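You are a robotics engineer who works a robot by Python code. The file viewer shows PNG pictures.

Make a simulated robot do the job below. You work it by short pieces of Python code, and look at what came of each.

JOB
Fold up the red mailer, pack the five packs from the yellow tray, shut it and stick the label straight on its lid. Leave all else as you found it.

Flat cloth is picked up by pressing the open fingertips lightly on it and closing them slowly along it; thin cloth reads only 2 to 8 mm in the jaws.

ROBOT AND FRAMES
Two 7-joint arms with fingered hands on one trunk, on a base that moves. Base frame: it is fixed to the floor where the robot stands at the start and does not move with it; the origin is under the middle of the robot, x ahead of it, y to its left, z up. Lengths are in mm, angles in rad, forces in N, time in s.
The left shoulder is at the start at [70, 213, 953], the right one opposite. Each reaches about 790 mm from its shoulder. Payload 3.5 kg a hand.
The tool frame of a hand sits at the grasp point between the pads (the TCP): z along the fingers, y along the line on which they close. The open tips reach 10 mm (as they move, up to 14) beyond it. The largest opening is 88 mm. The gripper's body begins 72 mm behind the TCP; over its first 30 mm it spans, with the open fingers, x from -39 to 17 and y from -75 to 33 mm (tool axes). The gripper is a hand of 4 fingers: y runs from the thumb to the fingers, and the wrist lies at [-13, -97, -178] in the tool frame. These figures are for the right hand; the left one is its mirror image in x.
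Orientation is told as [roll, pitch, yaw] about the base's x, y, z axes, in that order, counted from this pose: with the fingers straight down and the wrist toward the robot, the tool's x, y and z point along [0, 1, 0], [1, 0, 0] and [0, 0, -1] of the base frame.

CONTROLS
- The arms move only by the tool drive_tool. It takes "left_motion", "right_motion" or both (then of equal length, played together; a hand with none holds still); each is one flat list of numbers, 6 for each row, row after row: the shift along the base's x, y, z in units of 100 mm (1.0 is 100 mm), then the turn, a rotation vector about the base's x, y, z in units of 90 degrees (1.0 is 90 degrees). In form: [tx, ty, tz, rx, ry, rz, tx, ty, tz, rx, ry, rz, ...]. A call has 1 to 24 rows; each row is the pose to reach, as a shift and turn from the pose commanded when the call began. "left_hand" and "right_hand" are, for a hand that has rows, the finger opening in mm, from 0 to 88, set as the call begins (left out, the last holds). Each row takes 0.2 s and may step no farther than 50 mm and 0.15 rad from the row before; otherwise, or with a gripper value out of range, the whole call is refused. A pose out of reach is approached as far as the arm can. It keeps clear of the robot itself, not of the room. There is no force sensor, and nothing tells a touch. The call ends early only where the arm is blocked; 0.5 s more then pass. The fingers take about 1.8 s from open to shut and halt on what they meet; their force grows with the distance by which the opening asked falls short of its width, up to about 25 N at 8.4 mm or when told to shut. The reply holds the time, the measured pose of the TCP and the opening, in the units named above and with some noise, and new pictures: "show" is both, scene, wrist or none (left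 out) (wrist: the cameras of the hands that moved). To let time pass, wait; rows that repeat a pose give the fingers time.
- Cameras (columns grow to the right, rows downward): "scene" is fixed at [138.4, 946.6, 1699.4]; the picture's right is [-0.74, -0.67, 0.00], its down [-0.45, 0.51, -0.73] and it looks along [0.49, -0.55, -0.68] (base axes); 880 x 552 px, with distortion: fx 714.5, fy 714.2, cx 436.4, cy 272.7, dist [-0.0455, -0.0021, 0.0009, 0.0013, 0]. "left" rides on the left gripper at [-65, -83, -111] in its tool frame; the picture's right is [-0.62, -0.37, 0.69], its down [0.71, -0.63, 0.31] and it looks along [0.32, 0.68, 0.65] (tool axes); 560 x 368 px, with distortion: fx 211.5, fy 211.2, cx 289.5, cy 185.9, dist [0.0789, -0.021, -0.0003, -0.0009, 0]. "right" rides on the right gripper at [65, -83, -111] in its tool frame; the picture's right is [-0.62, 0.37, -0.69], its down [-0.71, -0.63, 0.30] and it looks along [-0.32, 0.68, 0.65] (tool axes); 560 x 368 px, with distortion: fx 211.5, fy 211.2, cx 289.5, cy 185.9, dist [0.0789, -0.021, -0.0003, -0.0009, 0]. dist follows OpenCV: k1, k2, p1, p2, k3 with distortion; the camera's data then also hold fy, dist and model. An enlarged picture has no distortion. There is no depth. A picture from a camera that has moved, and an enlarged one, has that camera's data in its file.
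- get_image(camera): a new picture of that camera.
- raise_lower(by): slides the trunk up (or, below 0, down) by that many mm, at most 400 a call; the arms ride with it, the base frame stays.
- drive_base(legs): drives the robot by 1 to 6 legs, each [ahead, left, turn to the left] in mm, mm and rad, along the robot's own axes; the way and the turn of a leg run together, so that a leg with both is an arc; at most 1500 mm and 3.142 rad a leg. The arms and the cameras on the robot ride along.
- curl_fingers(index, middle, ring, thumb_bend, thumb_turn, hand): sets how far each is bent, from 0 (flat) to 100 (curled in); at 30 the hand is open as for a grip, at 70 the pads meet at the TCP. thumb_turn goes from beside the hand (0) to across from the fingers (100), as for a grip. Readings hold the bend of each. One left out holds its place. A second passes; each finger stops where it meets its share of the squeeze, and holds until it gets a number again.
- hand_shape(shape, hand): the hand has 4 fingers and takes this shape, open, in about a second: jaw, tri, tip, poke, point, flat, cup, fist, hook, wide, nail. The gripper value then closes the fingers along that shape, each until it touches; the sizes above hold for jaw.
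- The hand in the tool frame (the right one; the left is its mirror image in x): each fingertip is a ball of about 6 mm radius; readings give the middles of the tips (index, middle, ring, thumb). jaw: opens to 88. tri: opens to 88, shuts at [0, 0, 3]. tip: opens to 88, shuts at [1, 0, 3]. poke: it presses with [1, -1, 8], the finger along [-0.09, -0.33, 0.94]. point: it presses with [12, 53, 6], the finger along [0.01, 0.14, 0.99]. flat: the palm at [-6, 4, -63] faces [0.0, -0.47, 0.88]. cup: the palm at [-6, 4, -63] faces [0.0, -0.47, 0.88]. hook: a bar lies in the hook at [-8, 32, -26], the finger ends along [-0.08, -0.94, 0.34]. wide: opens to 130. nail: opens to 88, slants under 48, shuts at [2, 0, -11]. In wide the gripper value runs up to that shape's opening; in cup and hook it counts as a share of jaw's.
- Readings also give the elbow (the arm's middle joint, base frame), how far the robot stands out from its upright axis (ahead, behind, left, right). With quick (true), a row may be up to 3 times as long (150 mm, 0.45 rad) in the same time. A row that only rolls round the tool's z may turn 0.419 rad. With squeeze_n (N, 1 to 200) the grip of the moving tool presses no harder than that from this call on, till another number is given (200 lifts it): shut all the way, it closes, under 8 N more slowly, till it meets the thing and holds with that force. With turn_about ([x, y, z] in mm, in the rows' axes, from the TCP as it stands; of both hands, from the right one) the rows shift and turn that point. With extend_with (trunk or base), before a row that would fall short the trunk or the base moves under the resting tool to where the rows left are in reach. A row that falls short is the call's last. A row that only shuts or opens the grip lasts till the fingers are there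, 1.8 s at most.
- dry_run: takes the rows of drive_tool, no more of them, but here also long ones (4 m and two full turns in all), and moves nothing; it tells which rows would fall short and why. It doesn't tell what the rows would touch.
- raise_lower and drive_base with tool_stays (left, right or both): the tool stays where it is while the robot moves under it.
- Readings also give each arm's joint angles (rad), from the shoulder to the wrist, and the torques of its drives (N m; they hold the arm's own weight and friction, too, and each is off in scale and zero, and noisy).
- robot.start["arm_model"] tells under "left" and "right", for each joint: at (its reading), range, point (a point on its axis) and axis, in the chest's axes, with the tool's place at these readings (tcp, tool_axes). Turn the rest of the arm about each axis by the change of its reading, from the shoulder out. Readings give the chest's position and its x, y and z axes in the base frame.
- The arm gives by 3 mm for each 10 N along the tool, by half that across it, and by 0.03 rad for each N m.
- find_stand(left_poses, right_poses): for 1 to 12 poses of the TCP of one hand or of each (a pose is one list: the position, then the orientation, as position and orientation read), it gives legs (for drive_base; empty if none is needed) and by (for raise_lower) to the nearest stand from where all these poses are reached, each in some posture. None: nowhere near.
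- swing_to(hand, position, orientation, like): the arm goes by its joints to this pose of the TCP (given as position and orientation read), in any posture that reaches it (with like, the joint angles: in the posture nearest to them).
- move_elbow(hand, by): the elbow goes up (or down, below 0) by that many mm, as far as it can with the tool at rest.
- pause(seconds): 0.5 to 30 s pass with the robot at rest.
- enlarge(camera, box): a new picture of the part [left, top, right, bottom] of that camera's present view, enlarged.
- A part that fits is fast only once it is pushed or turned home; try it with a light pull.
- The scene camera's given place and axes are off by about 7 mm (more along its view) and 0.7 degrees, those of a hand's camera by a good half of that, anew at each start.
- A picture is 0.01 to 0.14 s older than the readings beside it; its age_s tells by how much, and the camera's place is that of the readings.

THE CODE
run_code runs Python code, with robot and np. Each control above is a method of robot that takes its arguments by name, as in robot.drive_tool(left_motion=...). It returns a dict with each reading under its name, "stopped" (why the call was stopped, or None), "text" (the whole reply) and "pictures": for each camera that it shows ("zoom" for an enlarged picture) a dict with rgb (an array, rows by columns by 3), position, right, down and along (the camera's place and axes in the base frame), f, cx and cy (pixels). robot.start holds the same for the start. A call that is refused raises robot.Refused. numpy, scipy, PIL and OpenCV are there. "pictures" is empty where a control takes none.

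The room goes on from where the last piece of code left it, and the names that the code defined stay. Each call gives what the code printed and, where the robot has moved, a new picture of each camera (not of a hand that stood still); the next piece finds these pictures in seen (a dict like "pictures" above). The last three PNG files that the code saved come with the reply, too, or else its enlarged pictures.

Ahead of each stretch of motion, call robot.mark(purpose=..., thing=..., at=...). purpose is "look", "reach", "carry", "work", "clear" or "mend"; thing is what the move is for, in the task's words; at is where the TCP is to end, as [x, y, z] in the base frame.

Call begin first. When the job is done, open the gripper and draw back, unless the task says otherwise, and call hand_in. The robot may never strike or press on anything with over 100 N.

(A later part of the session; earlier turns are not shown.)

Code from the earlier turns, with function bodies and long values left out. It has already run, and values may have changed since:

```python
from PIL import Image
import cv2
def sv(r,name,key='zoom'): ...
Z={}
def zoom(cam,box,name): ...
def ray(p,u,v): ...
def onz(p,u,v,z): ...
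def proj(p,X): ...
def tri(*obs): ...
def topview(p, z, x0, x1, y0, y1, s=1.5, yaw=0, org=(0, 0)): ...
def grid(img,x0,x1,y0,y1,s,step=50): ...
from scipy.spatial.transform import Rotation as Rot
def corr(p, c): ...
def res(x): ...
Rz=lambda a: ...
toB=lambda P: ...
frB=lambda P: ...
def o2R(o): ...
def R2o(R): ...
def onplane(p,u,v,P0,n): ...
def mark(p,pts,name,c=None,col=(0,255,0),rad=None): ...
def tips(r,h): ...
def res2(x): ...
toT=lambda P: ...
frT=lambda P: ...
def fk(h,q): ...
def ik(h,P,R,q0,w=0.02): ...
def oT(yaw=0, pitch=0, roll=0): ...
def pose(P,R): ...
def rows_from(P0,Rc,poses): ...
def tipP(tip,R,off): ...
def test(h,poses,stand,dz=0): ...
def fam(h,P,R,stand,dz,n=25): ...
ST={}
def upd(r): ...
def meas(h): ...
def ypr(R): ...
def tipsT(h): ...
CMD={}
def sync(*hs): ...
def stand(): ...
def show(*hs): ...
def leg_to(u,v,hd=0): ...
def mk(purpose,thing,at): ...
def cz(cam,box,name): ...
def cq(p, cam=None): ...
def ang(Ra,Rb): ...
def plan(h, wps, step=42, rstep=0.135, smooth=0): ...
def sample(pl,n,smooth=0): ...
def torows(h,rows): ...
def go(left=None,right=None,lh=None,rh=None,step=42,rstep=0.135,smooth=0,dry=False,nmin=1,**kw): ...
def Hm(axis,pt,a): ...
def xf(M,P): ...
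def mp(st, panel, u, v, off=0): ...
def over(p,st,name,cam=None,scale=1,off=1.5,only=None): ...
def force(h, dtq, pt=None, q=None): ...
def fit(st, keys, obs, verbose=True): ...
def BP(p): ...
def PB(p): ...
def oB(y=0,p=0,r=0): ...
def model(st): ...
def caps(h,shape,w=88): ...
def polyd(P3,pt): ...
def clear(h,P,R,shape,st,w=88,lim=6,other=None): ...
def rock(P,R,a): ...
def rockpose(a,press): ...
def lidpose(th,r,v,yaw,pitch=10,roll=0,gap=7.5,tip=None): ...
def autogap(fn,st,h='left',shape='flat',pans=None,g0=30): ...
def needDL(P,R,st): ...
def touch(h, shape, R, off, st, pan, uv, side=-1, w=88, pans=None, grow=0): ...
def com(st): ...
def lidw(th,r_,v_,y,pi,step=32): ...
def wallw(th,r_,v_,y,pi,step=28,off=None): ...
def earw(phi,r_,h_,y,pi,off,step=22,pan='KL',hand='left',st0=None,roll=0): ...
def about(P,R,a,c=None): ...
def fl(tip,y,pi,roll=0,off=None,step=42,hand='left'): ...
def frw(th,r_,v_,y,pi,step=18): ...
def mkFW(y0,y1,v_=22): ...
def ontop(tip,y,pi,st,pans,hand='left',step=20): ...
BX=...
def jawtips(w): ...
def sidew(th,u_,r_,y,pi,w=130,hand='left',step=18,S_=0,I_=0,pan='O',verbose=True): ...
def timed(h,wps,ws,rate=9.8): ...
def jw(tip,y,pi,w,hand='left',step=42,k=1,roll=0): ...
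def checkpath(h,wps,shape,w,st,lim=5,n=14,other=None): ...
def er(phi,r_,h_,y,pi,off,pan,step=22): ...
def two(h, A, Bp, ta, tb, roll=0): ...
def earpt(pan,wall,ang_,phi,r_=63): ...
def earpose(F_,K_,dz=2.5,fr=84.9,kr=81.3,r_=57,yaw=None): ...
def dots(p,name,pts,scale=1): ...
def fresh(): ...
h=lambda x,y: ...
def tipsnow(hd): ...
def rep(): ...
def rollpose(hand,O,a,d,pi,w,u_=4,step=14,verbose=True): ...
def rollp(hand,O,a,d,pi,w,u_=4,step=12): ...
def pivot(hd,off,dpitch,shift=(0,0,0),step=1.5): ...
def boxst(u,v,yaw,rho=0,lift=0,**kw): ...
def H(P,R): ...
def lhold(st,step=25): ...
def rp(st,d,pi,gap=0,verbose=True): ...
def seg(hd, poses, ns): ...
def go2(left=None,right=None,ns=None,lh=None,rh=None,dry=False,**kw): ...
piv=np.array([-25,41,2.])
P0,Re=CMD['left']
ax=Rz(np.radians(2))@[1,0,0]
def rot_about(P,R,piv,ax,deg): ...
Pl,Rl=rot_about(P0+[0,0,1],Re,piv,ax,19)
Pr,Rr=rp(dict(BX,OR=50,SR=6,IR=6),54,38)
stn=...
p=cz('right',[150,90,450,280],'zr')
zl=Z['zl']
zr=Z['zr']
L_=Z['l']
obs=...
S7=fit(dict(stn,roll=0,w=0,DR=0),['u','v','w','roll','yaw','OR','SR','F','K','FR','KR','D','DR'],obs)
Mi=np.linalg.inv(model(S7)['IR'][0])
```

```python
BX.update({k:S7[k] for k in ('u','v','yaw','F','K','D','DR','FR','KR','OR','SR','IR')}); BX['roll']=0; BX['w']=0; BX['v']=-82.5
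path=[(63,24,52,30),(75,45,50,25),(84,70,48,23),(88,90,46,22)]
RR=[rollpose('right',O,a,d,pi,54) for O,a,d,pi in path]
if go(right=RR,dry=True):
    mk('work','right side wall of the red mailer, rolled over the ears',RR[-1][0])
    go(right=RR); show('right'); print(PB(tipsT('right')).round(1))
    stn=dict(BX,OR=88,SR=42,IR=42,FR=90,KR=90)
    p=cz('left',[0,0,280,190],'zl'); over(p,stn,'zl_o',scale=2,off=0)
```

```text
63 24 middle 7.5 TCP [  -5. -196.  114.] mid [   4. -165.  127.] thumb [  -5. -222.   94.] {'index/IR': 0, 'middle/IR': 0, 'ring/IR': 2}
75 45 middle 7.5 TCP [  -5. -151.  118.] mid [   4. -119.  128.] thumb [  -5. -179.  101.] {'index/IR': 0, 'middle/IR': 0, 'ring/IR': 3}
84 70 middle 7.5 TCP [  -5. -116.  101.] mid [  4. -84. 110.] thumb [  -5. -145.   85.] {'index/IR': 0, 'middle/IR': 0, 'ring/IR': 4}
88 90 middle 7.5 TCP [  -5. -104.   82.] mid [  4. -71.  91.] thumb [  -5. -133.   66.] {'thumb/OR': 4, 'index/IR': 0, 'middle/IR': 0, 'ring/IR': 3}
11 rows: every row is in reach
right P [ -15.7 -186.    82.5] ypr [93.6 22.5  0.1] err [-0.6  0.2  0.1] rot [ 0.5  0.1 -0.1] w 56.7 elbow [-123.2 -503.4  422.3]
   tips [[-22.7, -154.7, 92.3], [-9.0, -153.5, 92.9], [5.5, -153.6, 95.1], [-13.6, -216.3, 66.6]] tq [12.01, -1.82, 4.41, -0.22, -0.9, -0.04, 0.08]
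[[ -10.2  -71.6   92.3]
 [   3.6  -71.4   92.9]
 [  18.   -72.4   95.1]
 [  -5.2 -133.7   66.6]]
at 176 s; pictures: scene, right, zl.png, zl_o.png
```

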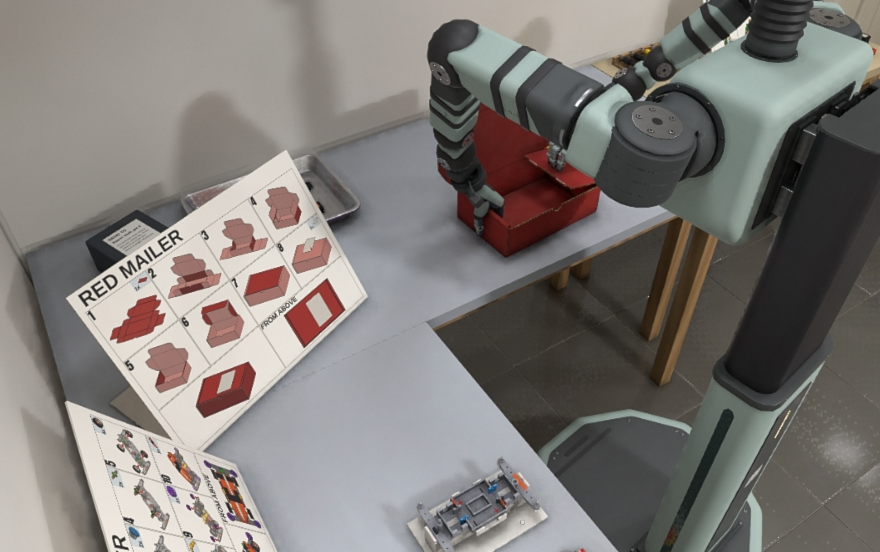

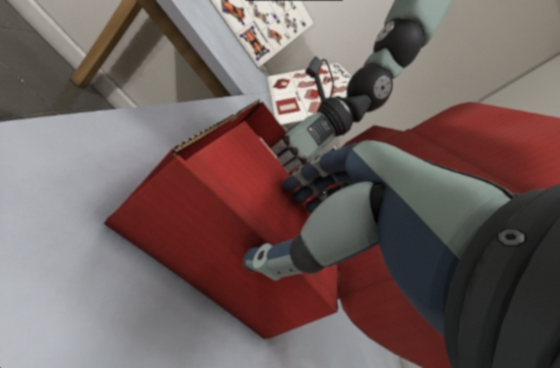

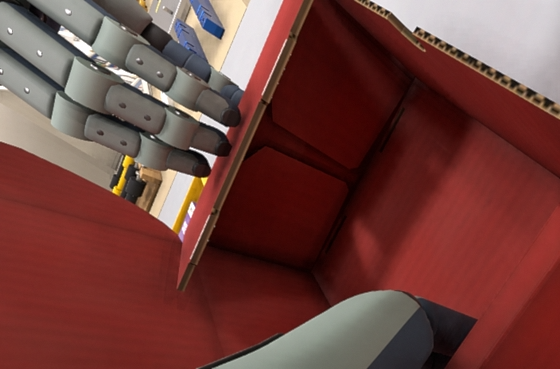

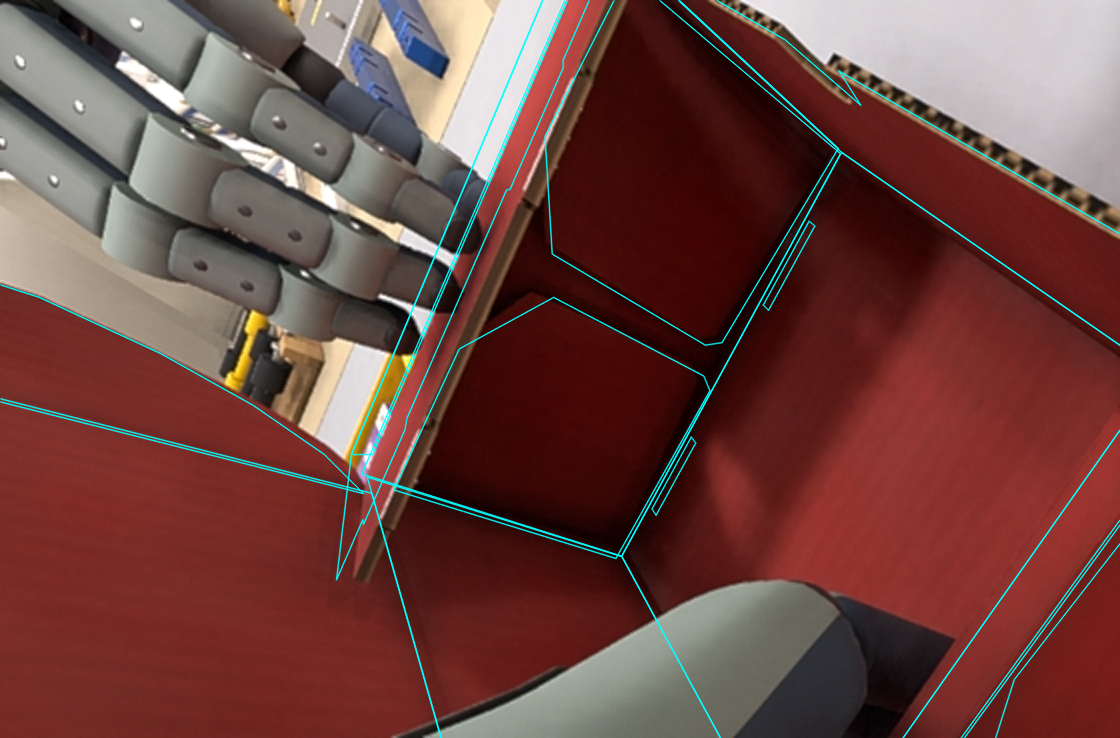

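```python
RR=[rollp('right',89,112,44,19,54),rollp('right',89,128,43,16,54),rollp('right',89,142,42,12,54)]
go(right=RR); print(PB(tipsT('right')).round(1))
go2(right=[(BP([-5,-117,44]),oB(90,5)),(BP([-5,-119,43]),oB(90,4)),(BP([-5,-124,42]),oB(90,4))],ns=[6,8,8],rh=0,squeeze_n=200)
show('right'); print(PB(tipsT('right')).round(1),ST['right_bend'],ST['right_fingertips'])
p=cz('left',[60,0,280,160],'zl')
```

```text
89 112 TCP [  -5. -104.   65.] mid [  4. -71.  72.] thumb [  -5. -134.   51.]
89 128 TCP [  -5. -108.   55.] mid [  4. -76.  60.] thumb [  -5. -139.   42.]
89 142 TCP [  -5. -115.   48.] mid [  4. -82.  51.] thumb [  -5. -146.   38.]
[[ -10.7  -77.7   52.6]
 [   3.7  -76.4   51.6]
 [  17.7  -79.8   55.3]
 [  -5.3 -145.3   38.3]]
right P [ -15.5 -206.5   40.3] ypr [93.9  4.2  0. ] err [-1.5  0.1 -1.7] rot [0.2 0.  0.1] w 22.6 elbow [ -98.4 -467.9  446.3]
   tips [[-21.9, -182.6, 39.3], [-8.6, -180.3, 39.7], [5.7, -181.4, 42.0], [-16.1, -211.2, 38.8]] tq [14.35, -2.64, 5.59, 0.17, -1.61, -0.3, 0.15]
[[ -11.2  -99.6   39.3]
 [   2.2  -98.2   39.7]
 [  16.4 -100.2   42. ]
 [  -7.3 -128.5   38.8]] [53.0, 53.0, 54.0, 71.0, 100.0] [[4.7, 24.1, 2.8], [-8.7, 25.5, 2.5], [-22.9, 23.6, 0.0], [0.9, -4.8, 1.1]]
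at 182 s; pictures: scene, right, zl.png
```

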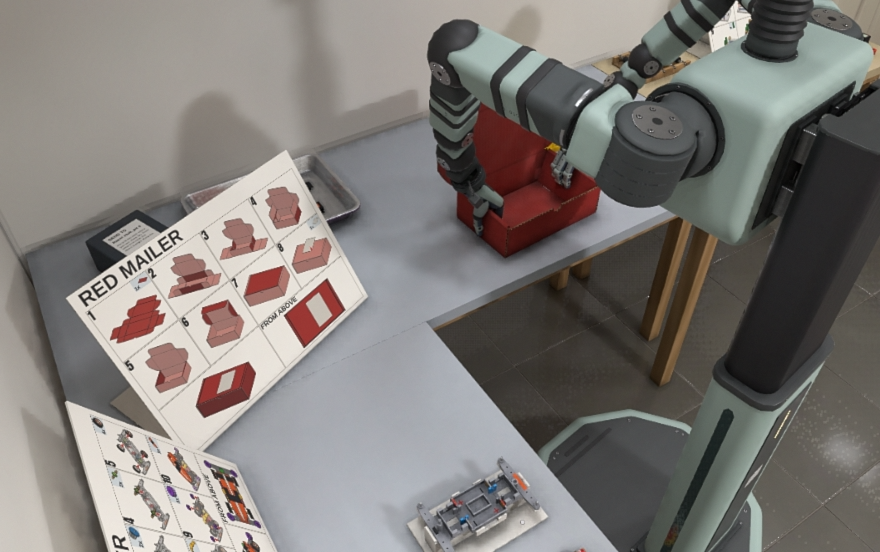

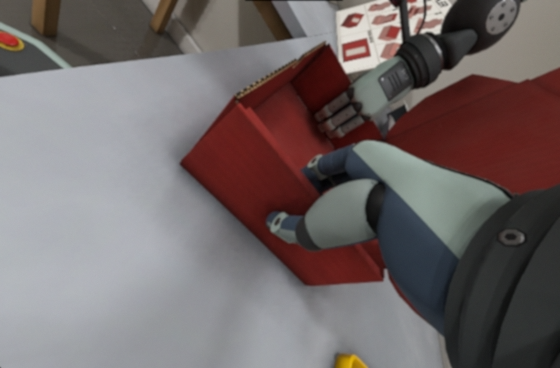

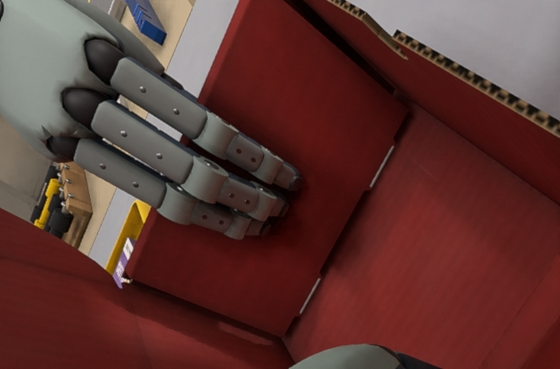

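```python
go(right=[pivot('right',[0,10.5,2],11,(0,0,0))],nmin=7); show('right'); print(PB(tipsT('right')).round(1),ST['right_bend'],ST['right_fingertips'])
p=cz('left',[60,0,280,160],'zl')
p=cz('left',[150,30,250,150],'zl2')
```

```text
right P [ -16.7 -210.2   39.5] ypr [93.8 14.4  0.2] err [-2.6 -3.6 -0.5] rot [-0.6  0.1  0.1] w 18.7 elbow [-111.9 -485.6  421.3]
   tips [[-23.2, -190.0, 41.6], [-7.7, -187.5, 42.7], [4.5, -187.7, 45.2], [-16.6, -209.8, 39.3]] tq [13.7, -2.87, 6.96, 1.14, -2.36, -0.55, 0.2]
[[ -13.  -106.9   41.6]
 [   2.6 -105.4   42.7]
 [  14.8 -106.4   45.2]
 [  -7.8 -127.1   39.3]] [57.0, 56.0, 57.0, 75.0, 100.0] [[5.1, 20.4, 3.1], [-10.5, 22.1, 2.4], [-22.7, 21.8, -0.3], [-0.1, 0.3, 0.3]]
at 184 s; pictures: scene, right, zl.png, zl2.png
```

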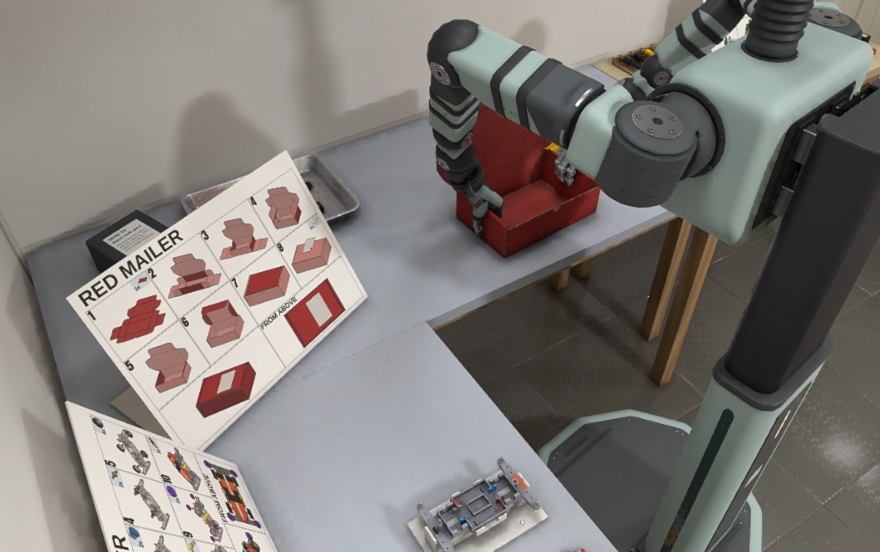

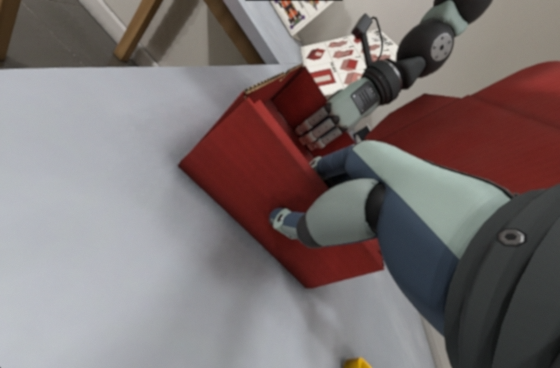

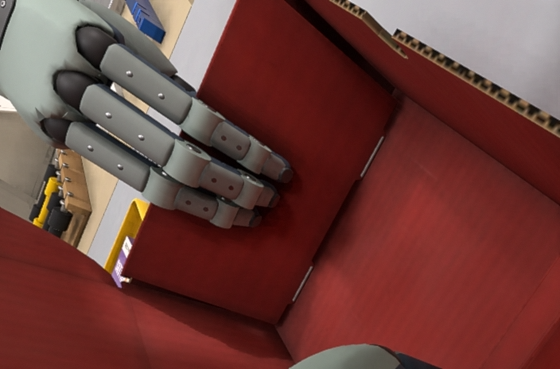

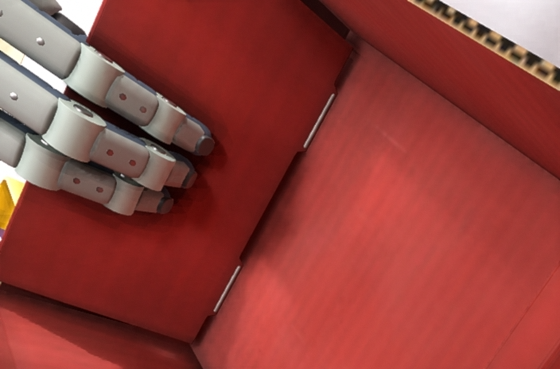

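```python
P0,Re=CMD['right']
go(right=[(P0+[0,-5,0.5],Re)],nmin=5); show('right'); print(PB(tipsT('right')).round(1),ST['right_bend'],ST['right_fingertips'])
p=cz('left',[150,30,250,150],'zl2')
```

```text
right P [ -15.7 -210.7   39.9] ypr [93.9 14.7  0.2] err [-1.6  0.9 -0.6] rot [-0.3  0.1  0.2] w 12.6 elbow [-110.5 -487.3  423.2]
   tips [[-22.6, -192.6, 42.7], [-8.1, -191.6, 43.2], [6.3, -190.2, 45.7], [-15.8, -209.3, 39.7]] tq [14.44, -1.73, 5.45, 0.12, -1.78, -0.47, 0.18]
[[ -12.6 -109.5   42.7]
 [   1.9 -109.4   43.2]
 [  16.4 -109.    45.7]
 [  -6.9 -126.7   39.7]] [59.0, 59.0, 58.0, 72.0, 100.0] [[5.6, 18.7, 2.0], [-8.9, 18.8, 1.5], [-23.4, 19.8, -0.9], [0.0, 1.3, 0.5]]
at 185 s; pictures: scene, right, zl2.png
```

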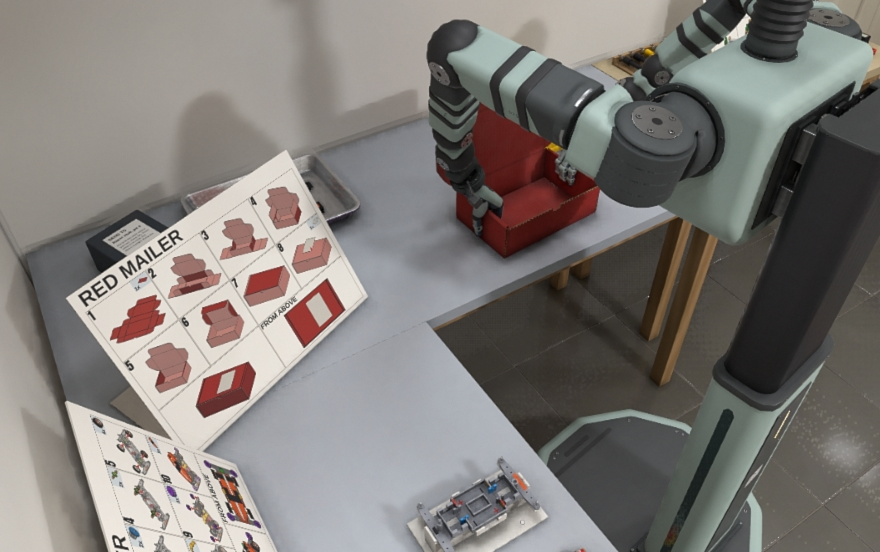

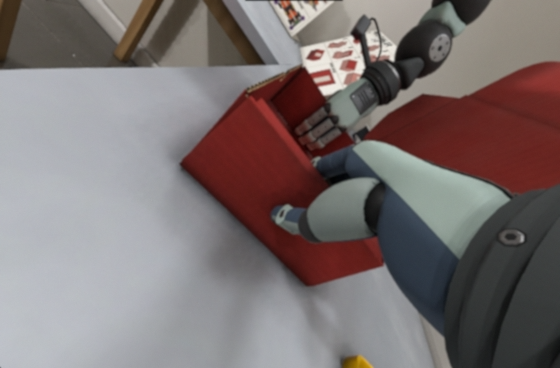

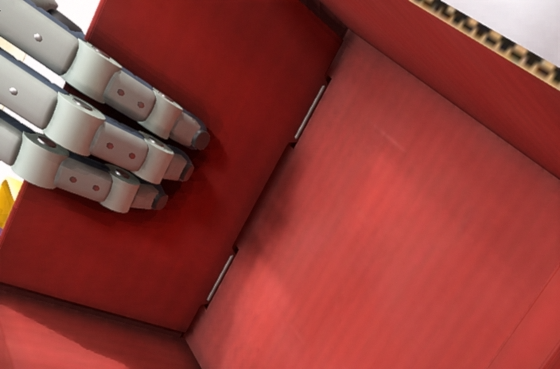

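```python
go(right=[pivot('right',[0,10,1.5],-12,(0,0,-6))],nmin=5); show('right'); print(PB(tipsT('right')).round(1),ST['right_bend'],ST['right_fingertips'])
p=cz('left',[170,35,235,145],'zl2')
im=np.clip((p['rgb']/255.)**0.6*300,0,255).astype(np.uint8); Image.fromarray(cv2.resize(im,None,fx=2,fy=2,interpolation=cv2.INTER_CUBIC)).save('zl3.png')
```

```text
right P [ -16.6 -210.3   41.1] ypr [93.9  3.6 -0.3] err [-2.5  1.3  4.5] rot [ 0.6 -0.2  0.1] w 11.8 elbow [ -97.6 -465.4  447.5]
   tips [[-22.8, -192.4, 40.4], [-8.9, -190.9, 40.8], [5.2, -190.7, 42.2], [-16.6, -209.0, 40.7]] tq [12.06, -3.08, 3.38, -0.97, -0.5, 0.21, 0.17]
[[ -12.7 -109.3   40.4]
 [   1.2 -108.7   40.8]
 [  15.2 -109.4   42.2]
 [  -7.7 -126.3   40.7]] [60.0, 59.0, 60.0, 70.0, 100.0] [[5.0, 18.2, 1.8], [-8.9, 18.8, 1.5], [-23.0, 18.2, 0.1], [0.0, 1.3, 0.5]]
at 187 s; pictures: scene, right, zl2.png, zl3.png
```

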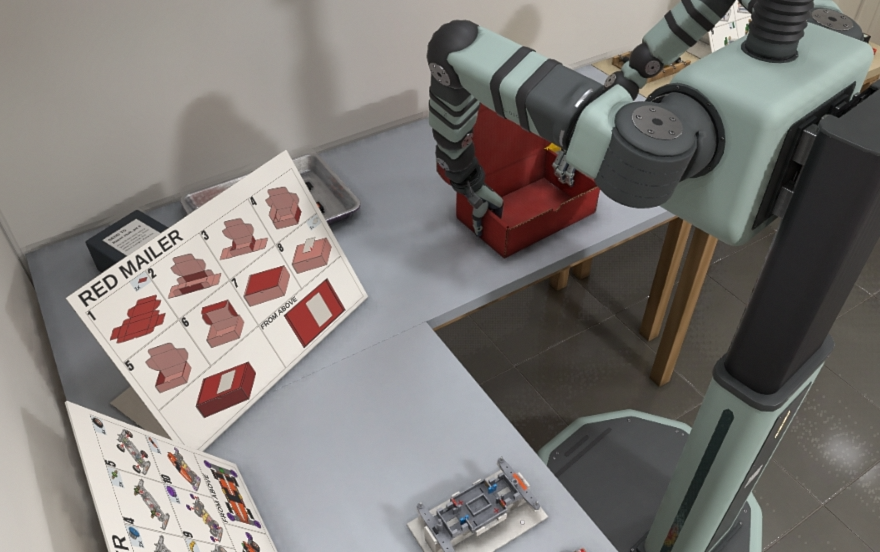

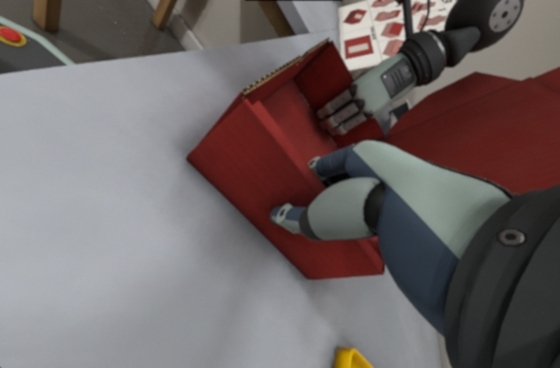

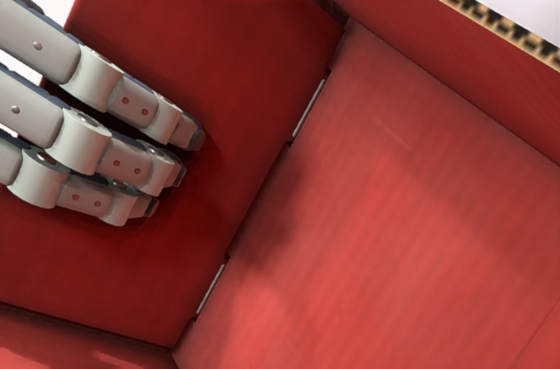

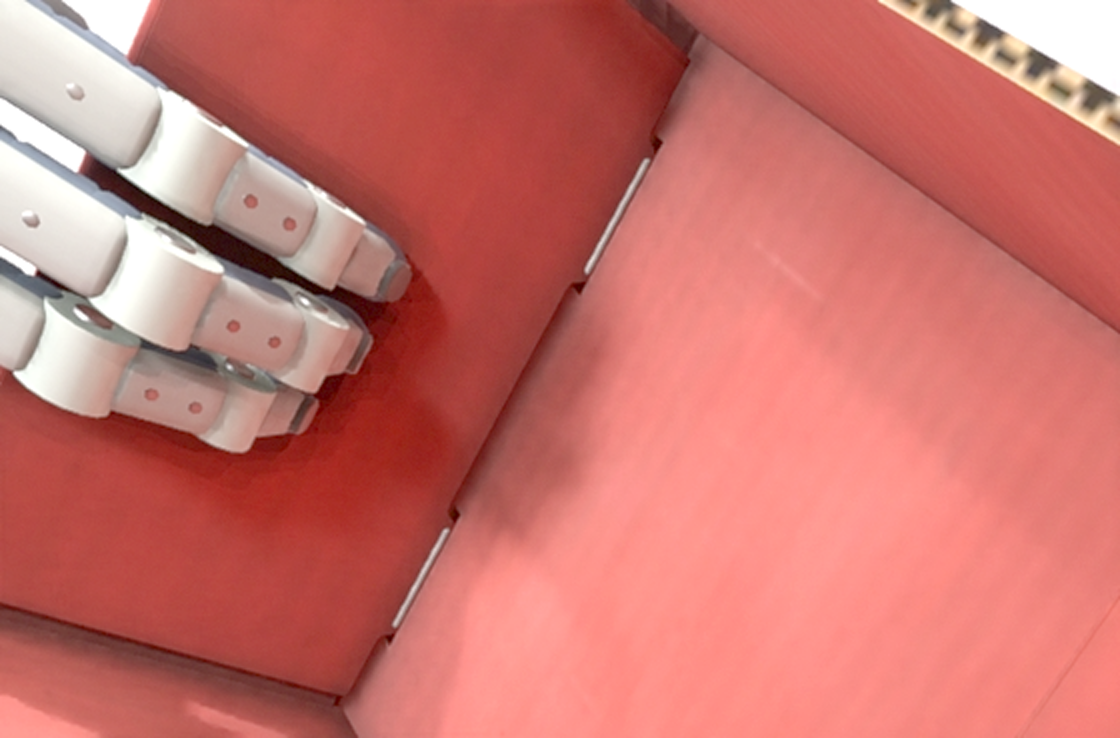

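```python
p=cz('right',[285,70,365,150],'zr')
im=np.clip((p['rgb']/255.)**0.6*300,0,255).astype(np.uint8); Image.fromarray(cv2.resize(im,None,fx=2,fy=2,interpolation=cv2.INTER_CUBIC)).save('zr3.png')
p=cz('left',[200,45,235,85],'zl2')
im=np.clip((p['rgb']/255.)**0.6*300,0,255).astype(np.uint8); Image.fromarray(cv2.resize(im,None,fx=2,fy=2,interpolation=cv2.INTER_CUBIC)).save('zl3.png')
print(PB(cq(Z['zr'])['position']),PB(cq(Z['zl2'])['position']))
```

```text
[ -68.6 -221.3  147.4] [-62.6 180.8 149.8]
at 187 s; pictures: zr3.png, zl2.png, zl3.png
```

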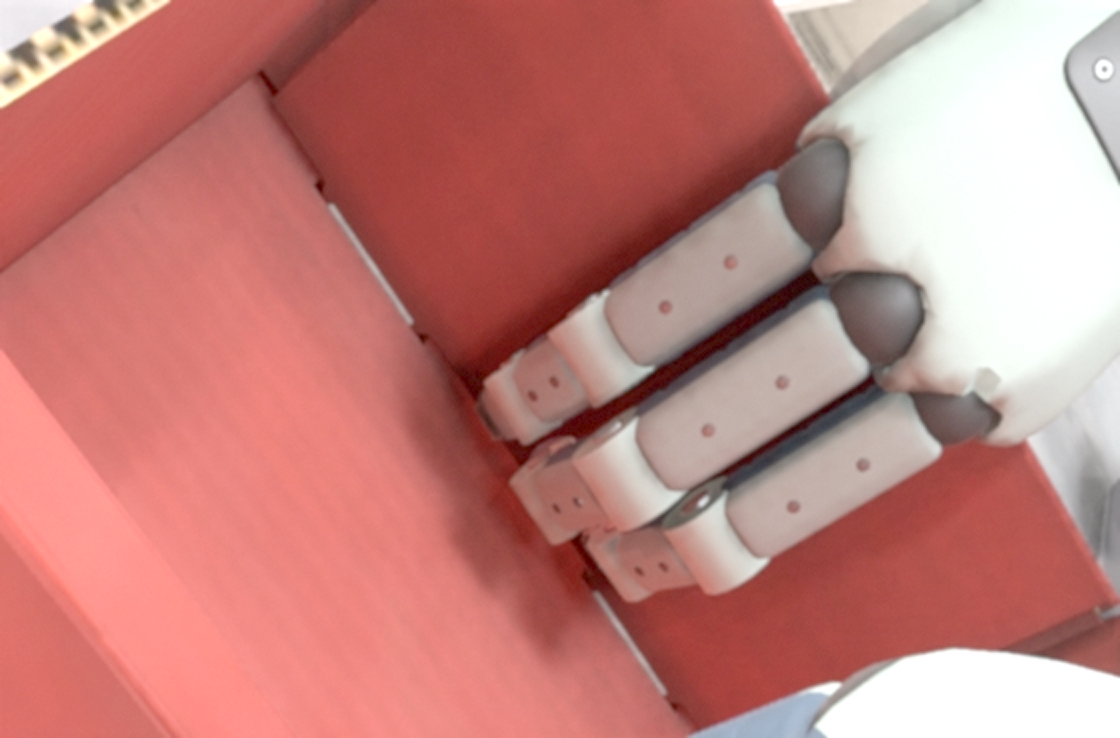

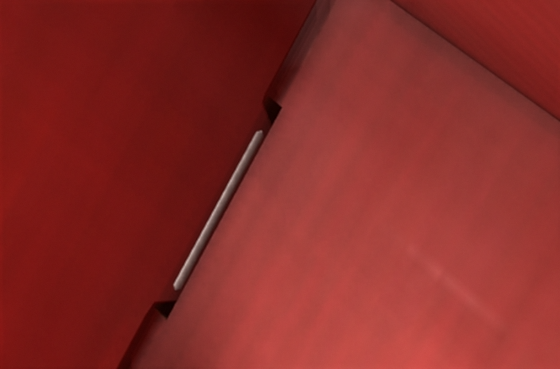

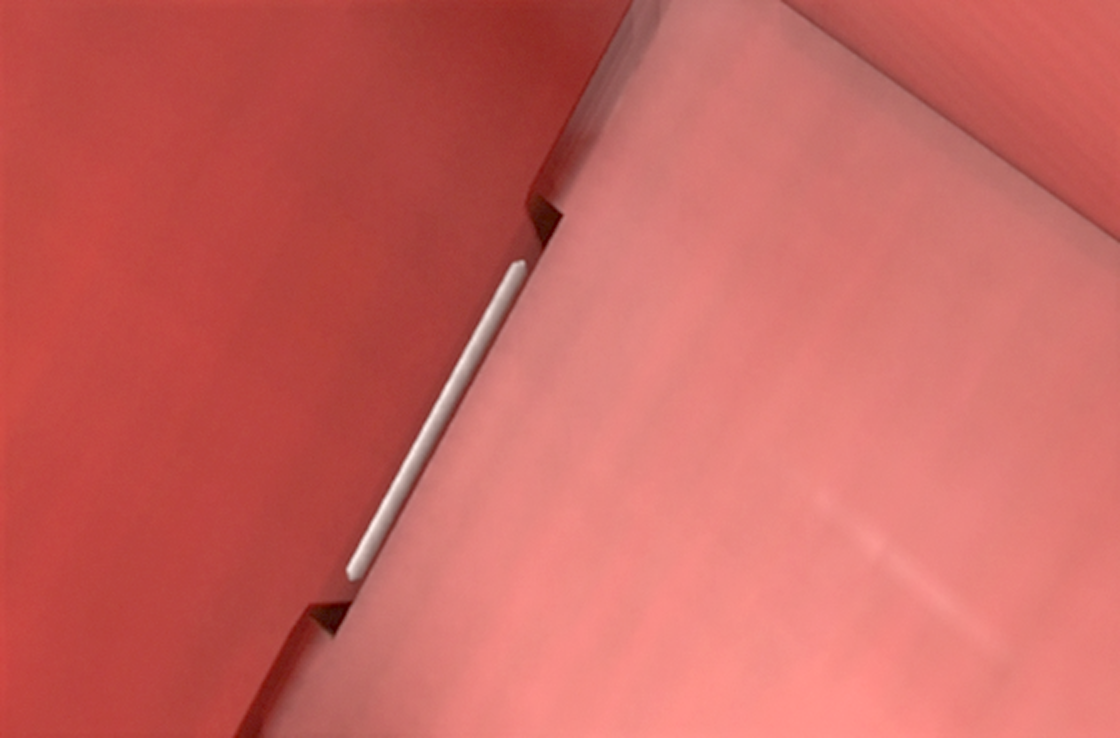

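```python
BX.update(OR=90,SR=80,IR=100,FR=90,KR=90,v=-83.3)
Pr,Rr=CMD['right']; Pl,Rl=CMD['left']
wL=44; offL=jawtips(wL)[1]
Rp=oB(-90,0); PpL=tipP(BP([4,115.2,85.5]),Rp,offL); print(PB(PpL))
L=[(Pl+[0,0,6],Rl),(BP([-5,120,60]),oB(-90,-6)),(BP([-5,124,98]),Rp),(PpL+[0,0,8],Rp)]
Rr_=[(Pr+[0,0,-2],Rr),(Pr+[0,0,-6],Rr),(Pr+[0,0,-10],Rr),(Pr+[0,0,-13],Rr)]
ns=[3,3,2,2]
if go2(L,Rr_,ns,dry=True):
    mk('work','left inner wall of the red mailer, its top pressed down',PpL)
    go2(L,Rr_,ns,lh=wL,squeeze_n=13); show(); print(PB(tipsT('left')).round(1))
    def bright(p,name):
        im=np.clip((p['rgb']/255.)**0.6*300,0,255).astype(np.uint8); Image.fromarray(cv2.resize(im,None,fx=2,fy=2,interpolation=cv2.INTER_CUBIC)).save(name+'.png')
    def zat(cam,X,half,name,br=True):
        r=robot.get_image(camera=cam); p=r['pictures'][cam]; uv=proj(cq(p,cam),X)[0]; H_,W_=p['rgb'].shape[:2]
        box=[max(0,uv[0]-half*1.5),max(0,uv[1]-half),min(W_,uv[0]+half*1.5),min(H_,uv[1]+half)]
        r=robot.enlarge(camera=cam,box=[int(b) for b in box]); p=r['pictures']['zoom']; p['cam']=cam; Z[name]=p
        if br: bright(p,name)
        else: Image.fromarray(p['rgb']).save(name+'.png')
        return p
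    zat('right',BP([0,112,35]),38,'zr'); zat('left',BP([0,-112,10]),32,'zl')
```

```text
[ -4.7 143.2  90.3]
10 rows: every row is in reach
left P [-31.8  58.7 100.8] ypr [-86.    0.2  -0.1] err [-0.3 -0.6  2.5] rot [-0.2  0.1  0.2] w 44.4 elbow [-183.   242.6  513.8]
   tips [[-35.0, 30.2, 98.1], [-20.9, 31.5, 97.6], [-6.9, 32.5, 100.4], [-33.7, 86.4, 98.2]] tq [12.29, -0.32, 3.03, -1.68, -0.48, -0.19, 0.0]
right P [ -14.1 -209.    28. ] ypr [93.9  3.6 -0.3] err [0.  2.7 4.4] rot [ 0.6 -0.2  0.1] w 11.9 elbow [ -97.1 -460.7  437.4]
   tips [[-20.3, -191.1, 27.3], [-5.7, -189.4, 27.9], [7.6, -190.4, 30.6], [-14.3, -208.0, 26.4]] tq [10.35, -2.86, 2.62, 0.01, -0.31, 0.32, 0.11]
[[-10.1 114.4  98.1]
 [  4.  114.8  97.6]
 [ 18.1 114.9 100.4]
 [ -5.2 170.4  98.2]]
at 189 s; pictures: scene, right, left, zr.png, zl.png
```

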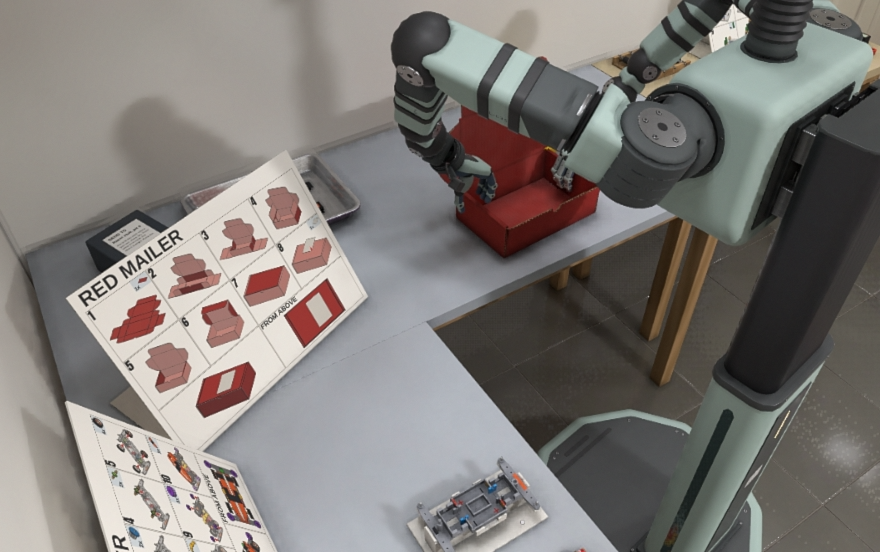

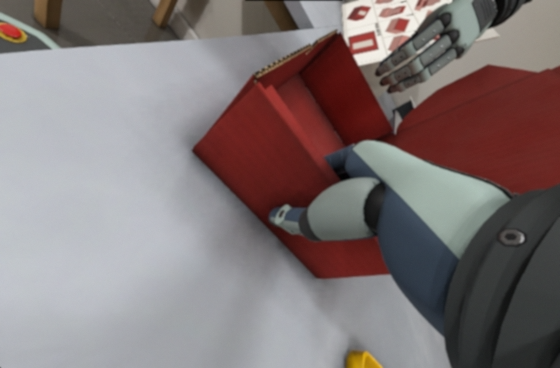

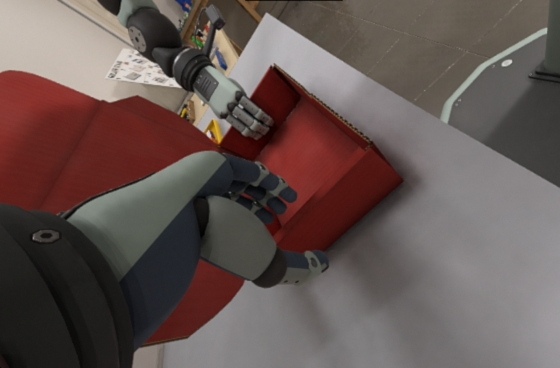

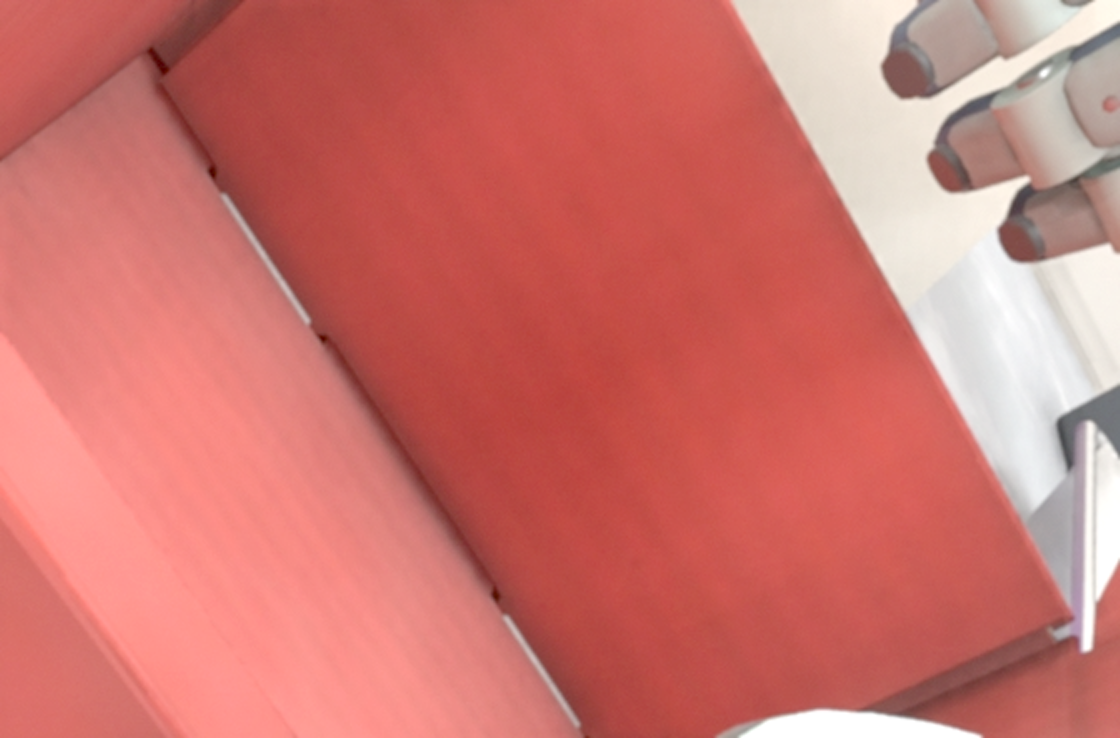

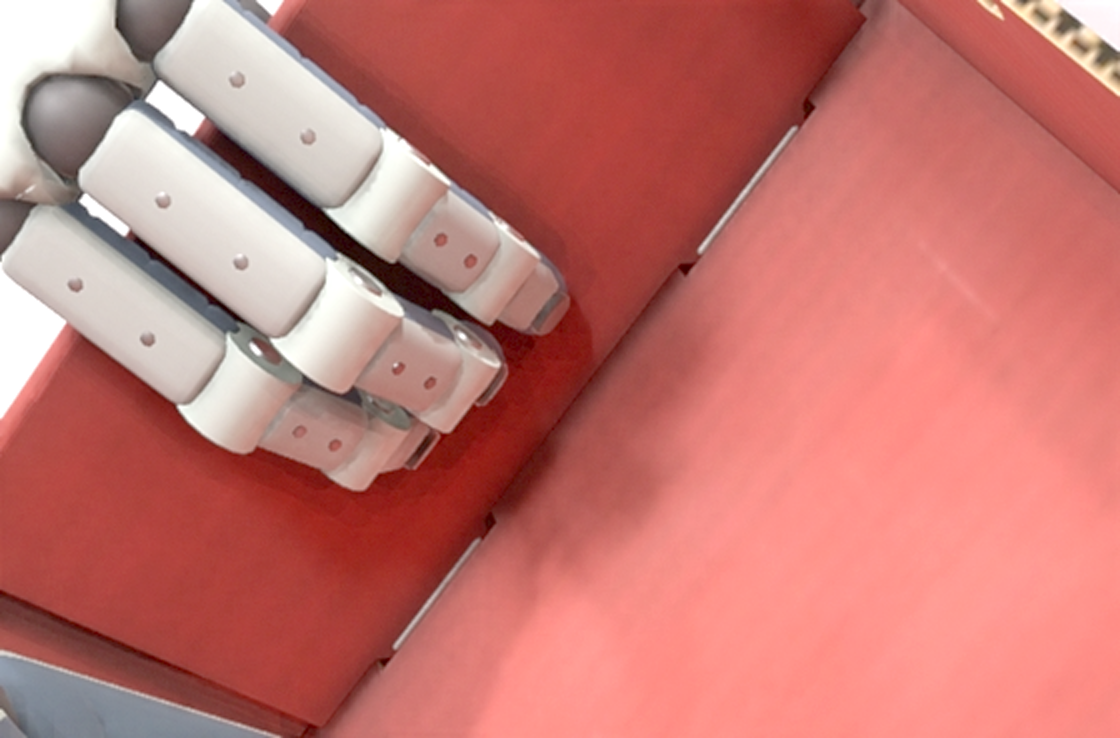

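```python
go(left=[(PpL+[0,0,-9],Rp,5)]); show('left'); print(PB(tipsT('left')).round(1))
zat('right',BP([0,112,35]),38,'zr'); zat('scene',BP([-70,116,78]),15,'zs',br=False)
```

```text
left P [-31.1  57.8  86.8] ypr [-86.    0.4  -0. ] err [ 0.4 -1.4  5.5] rot [-0.4 -0.   0.2] w 44.4 elbow [-175.3  239.5  504.7]
   tips [[-34.2, 29.3, 84.2], [-20.2, 30.7, 83.7], [-6.1, 31.7, 86.6], [-33.0, 85.6, 84.1]] tq [10.05, -0.17, 1.58, -2.06, -0.03, 0.18, -0.06]
[[ -9.4 113.5  84.2]
 [  4.7 114.   83.7]
 [ 18.8 114.   86.6]
 [ -4.4 169.5  84.1]]
at 190 s; pictures: scene, left, zr.png, zs.png
```

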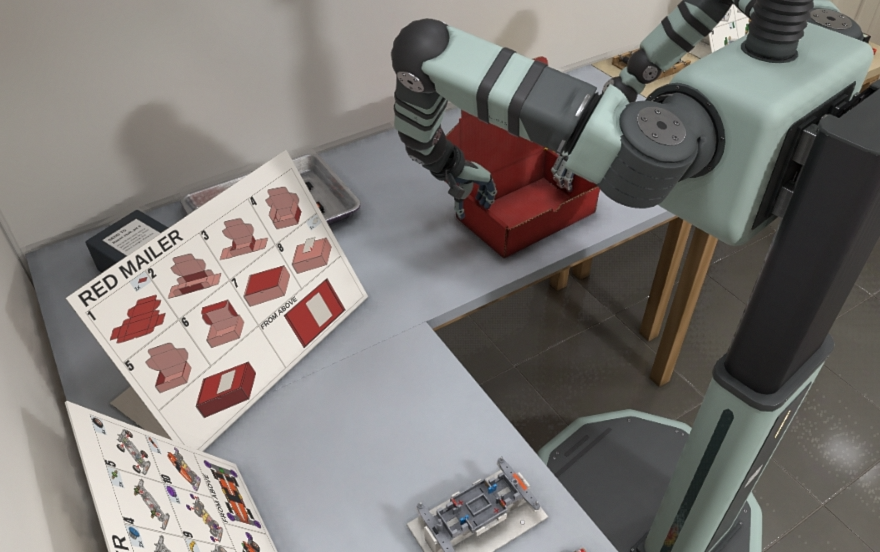

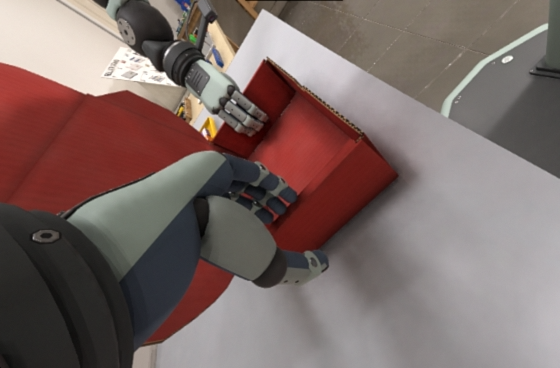

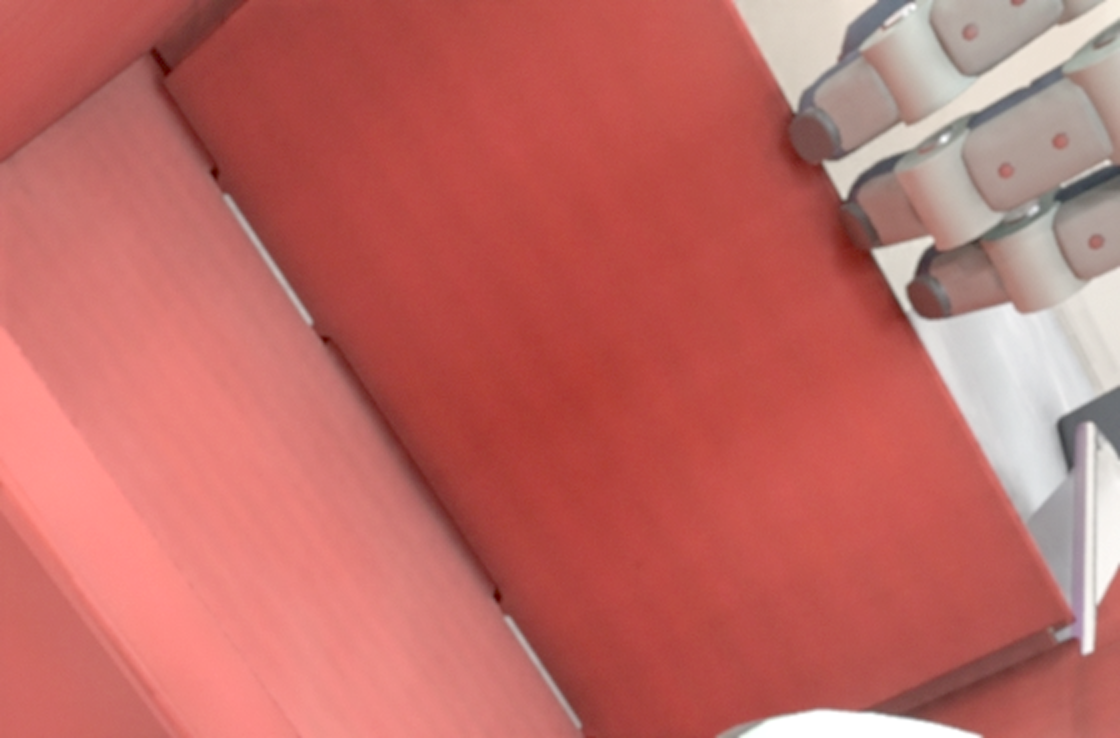

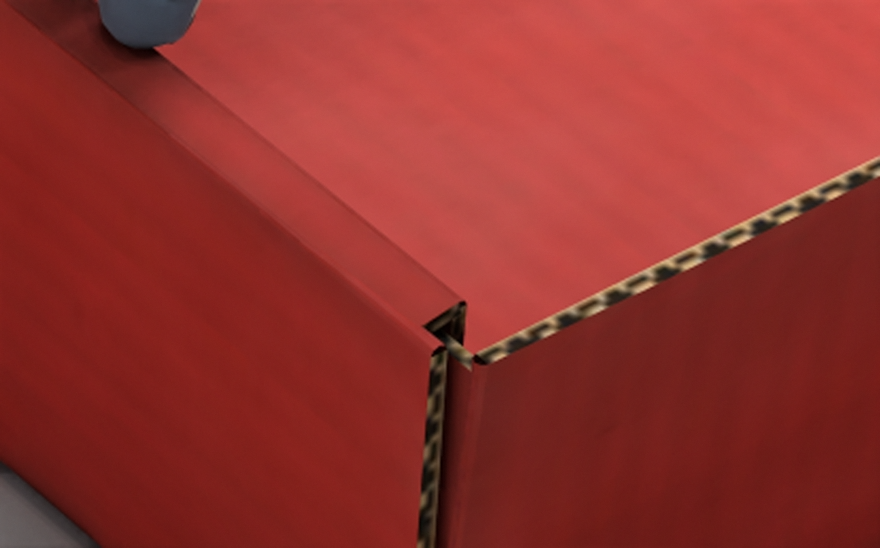

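```python
go(left=[(PpL+[0,0.5,-14],Rp,3)]); show('left'); print(PB(tipsT('left')).round(1))
zat('right',BP([0,112,35]),38,'zr'); zat('scene',BP([-70,116,78]),15,'zs',br=False)
```

```text
left P [-30.8  56.5  83.9] ypr [-86.3   1.2   0.5] err [ 0.6 -3.3  7.6] rot [-1.2 -0.5 -0.1] w 43.8 elbow [-174.7  238.6  498.5]
   tips [[-34.1, 27.9, 81.7], [-19.5, 30.7, 82.7], [-6.0, 30.2, 84.3], [-32.6, 84.1, 80.8]] tq [7.39, -0.18, -1.38, -2.31, 0.98, 0.92, -0.13]
[[ -9.4 112.1  81.7]
 [  5.3 113.9  82.7]
 [ 18.8 112.5  84.3]
 [ -4.2 168.1  80.8]]
at 191 s; pictures: scene, zr.png, zs.png
```

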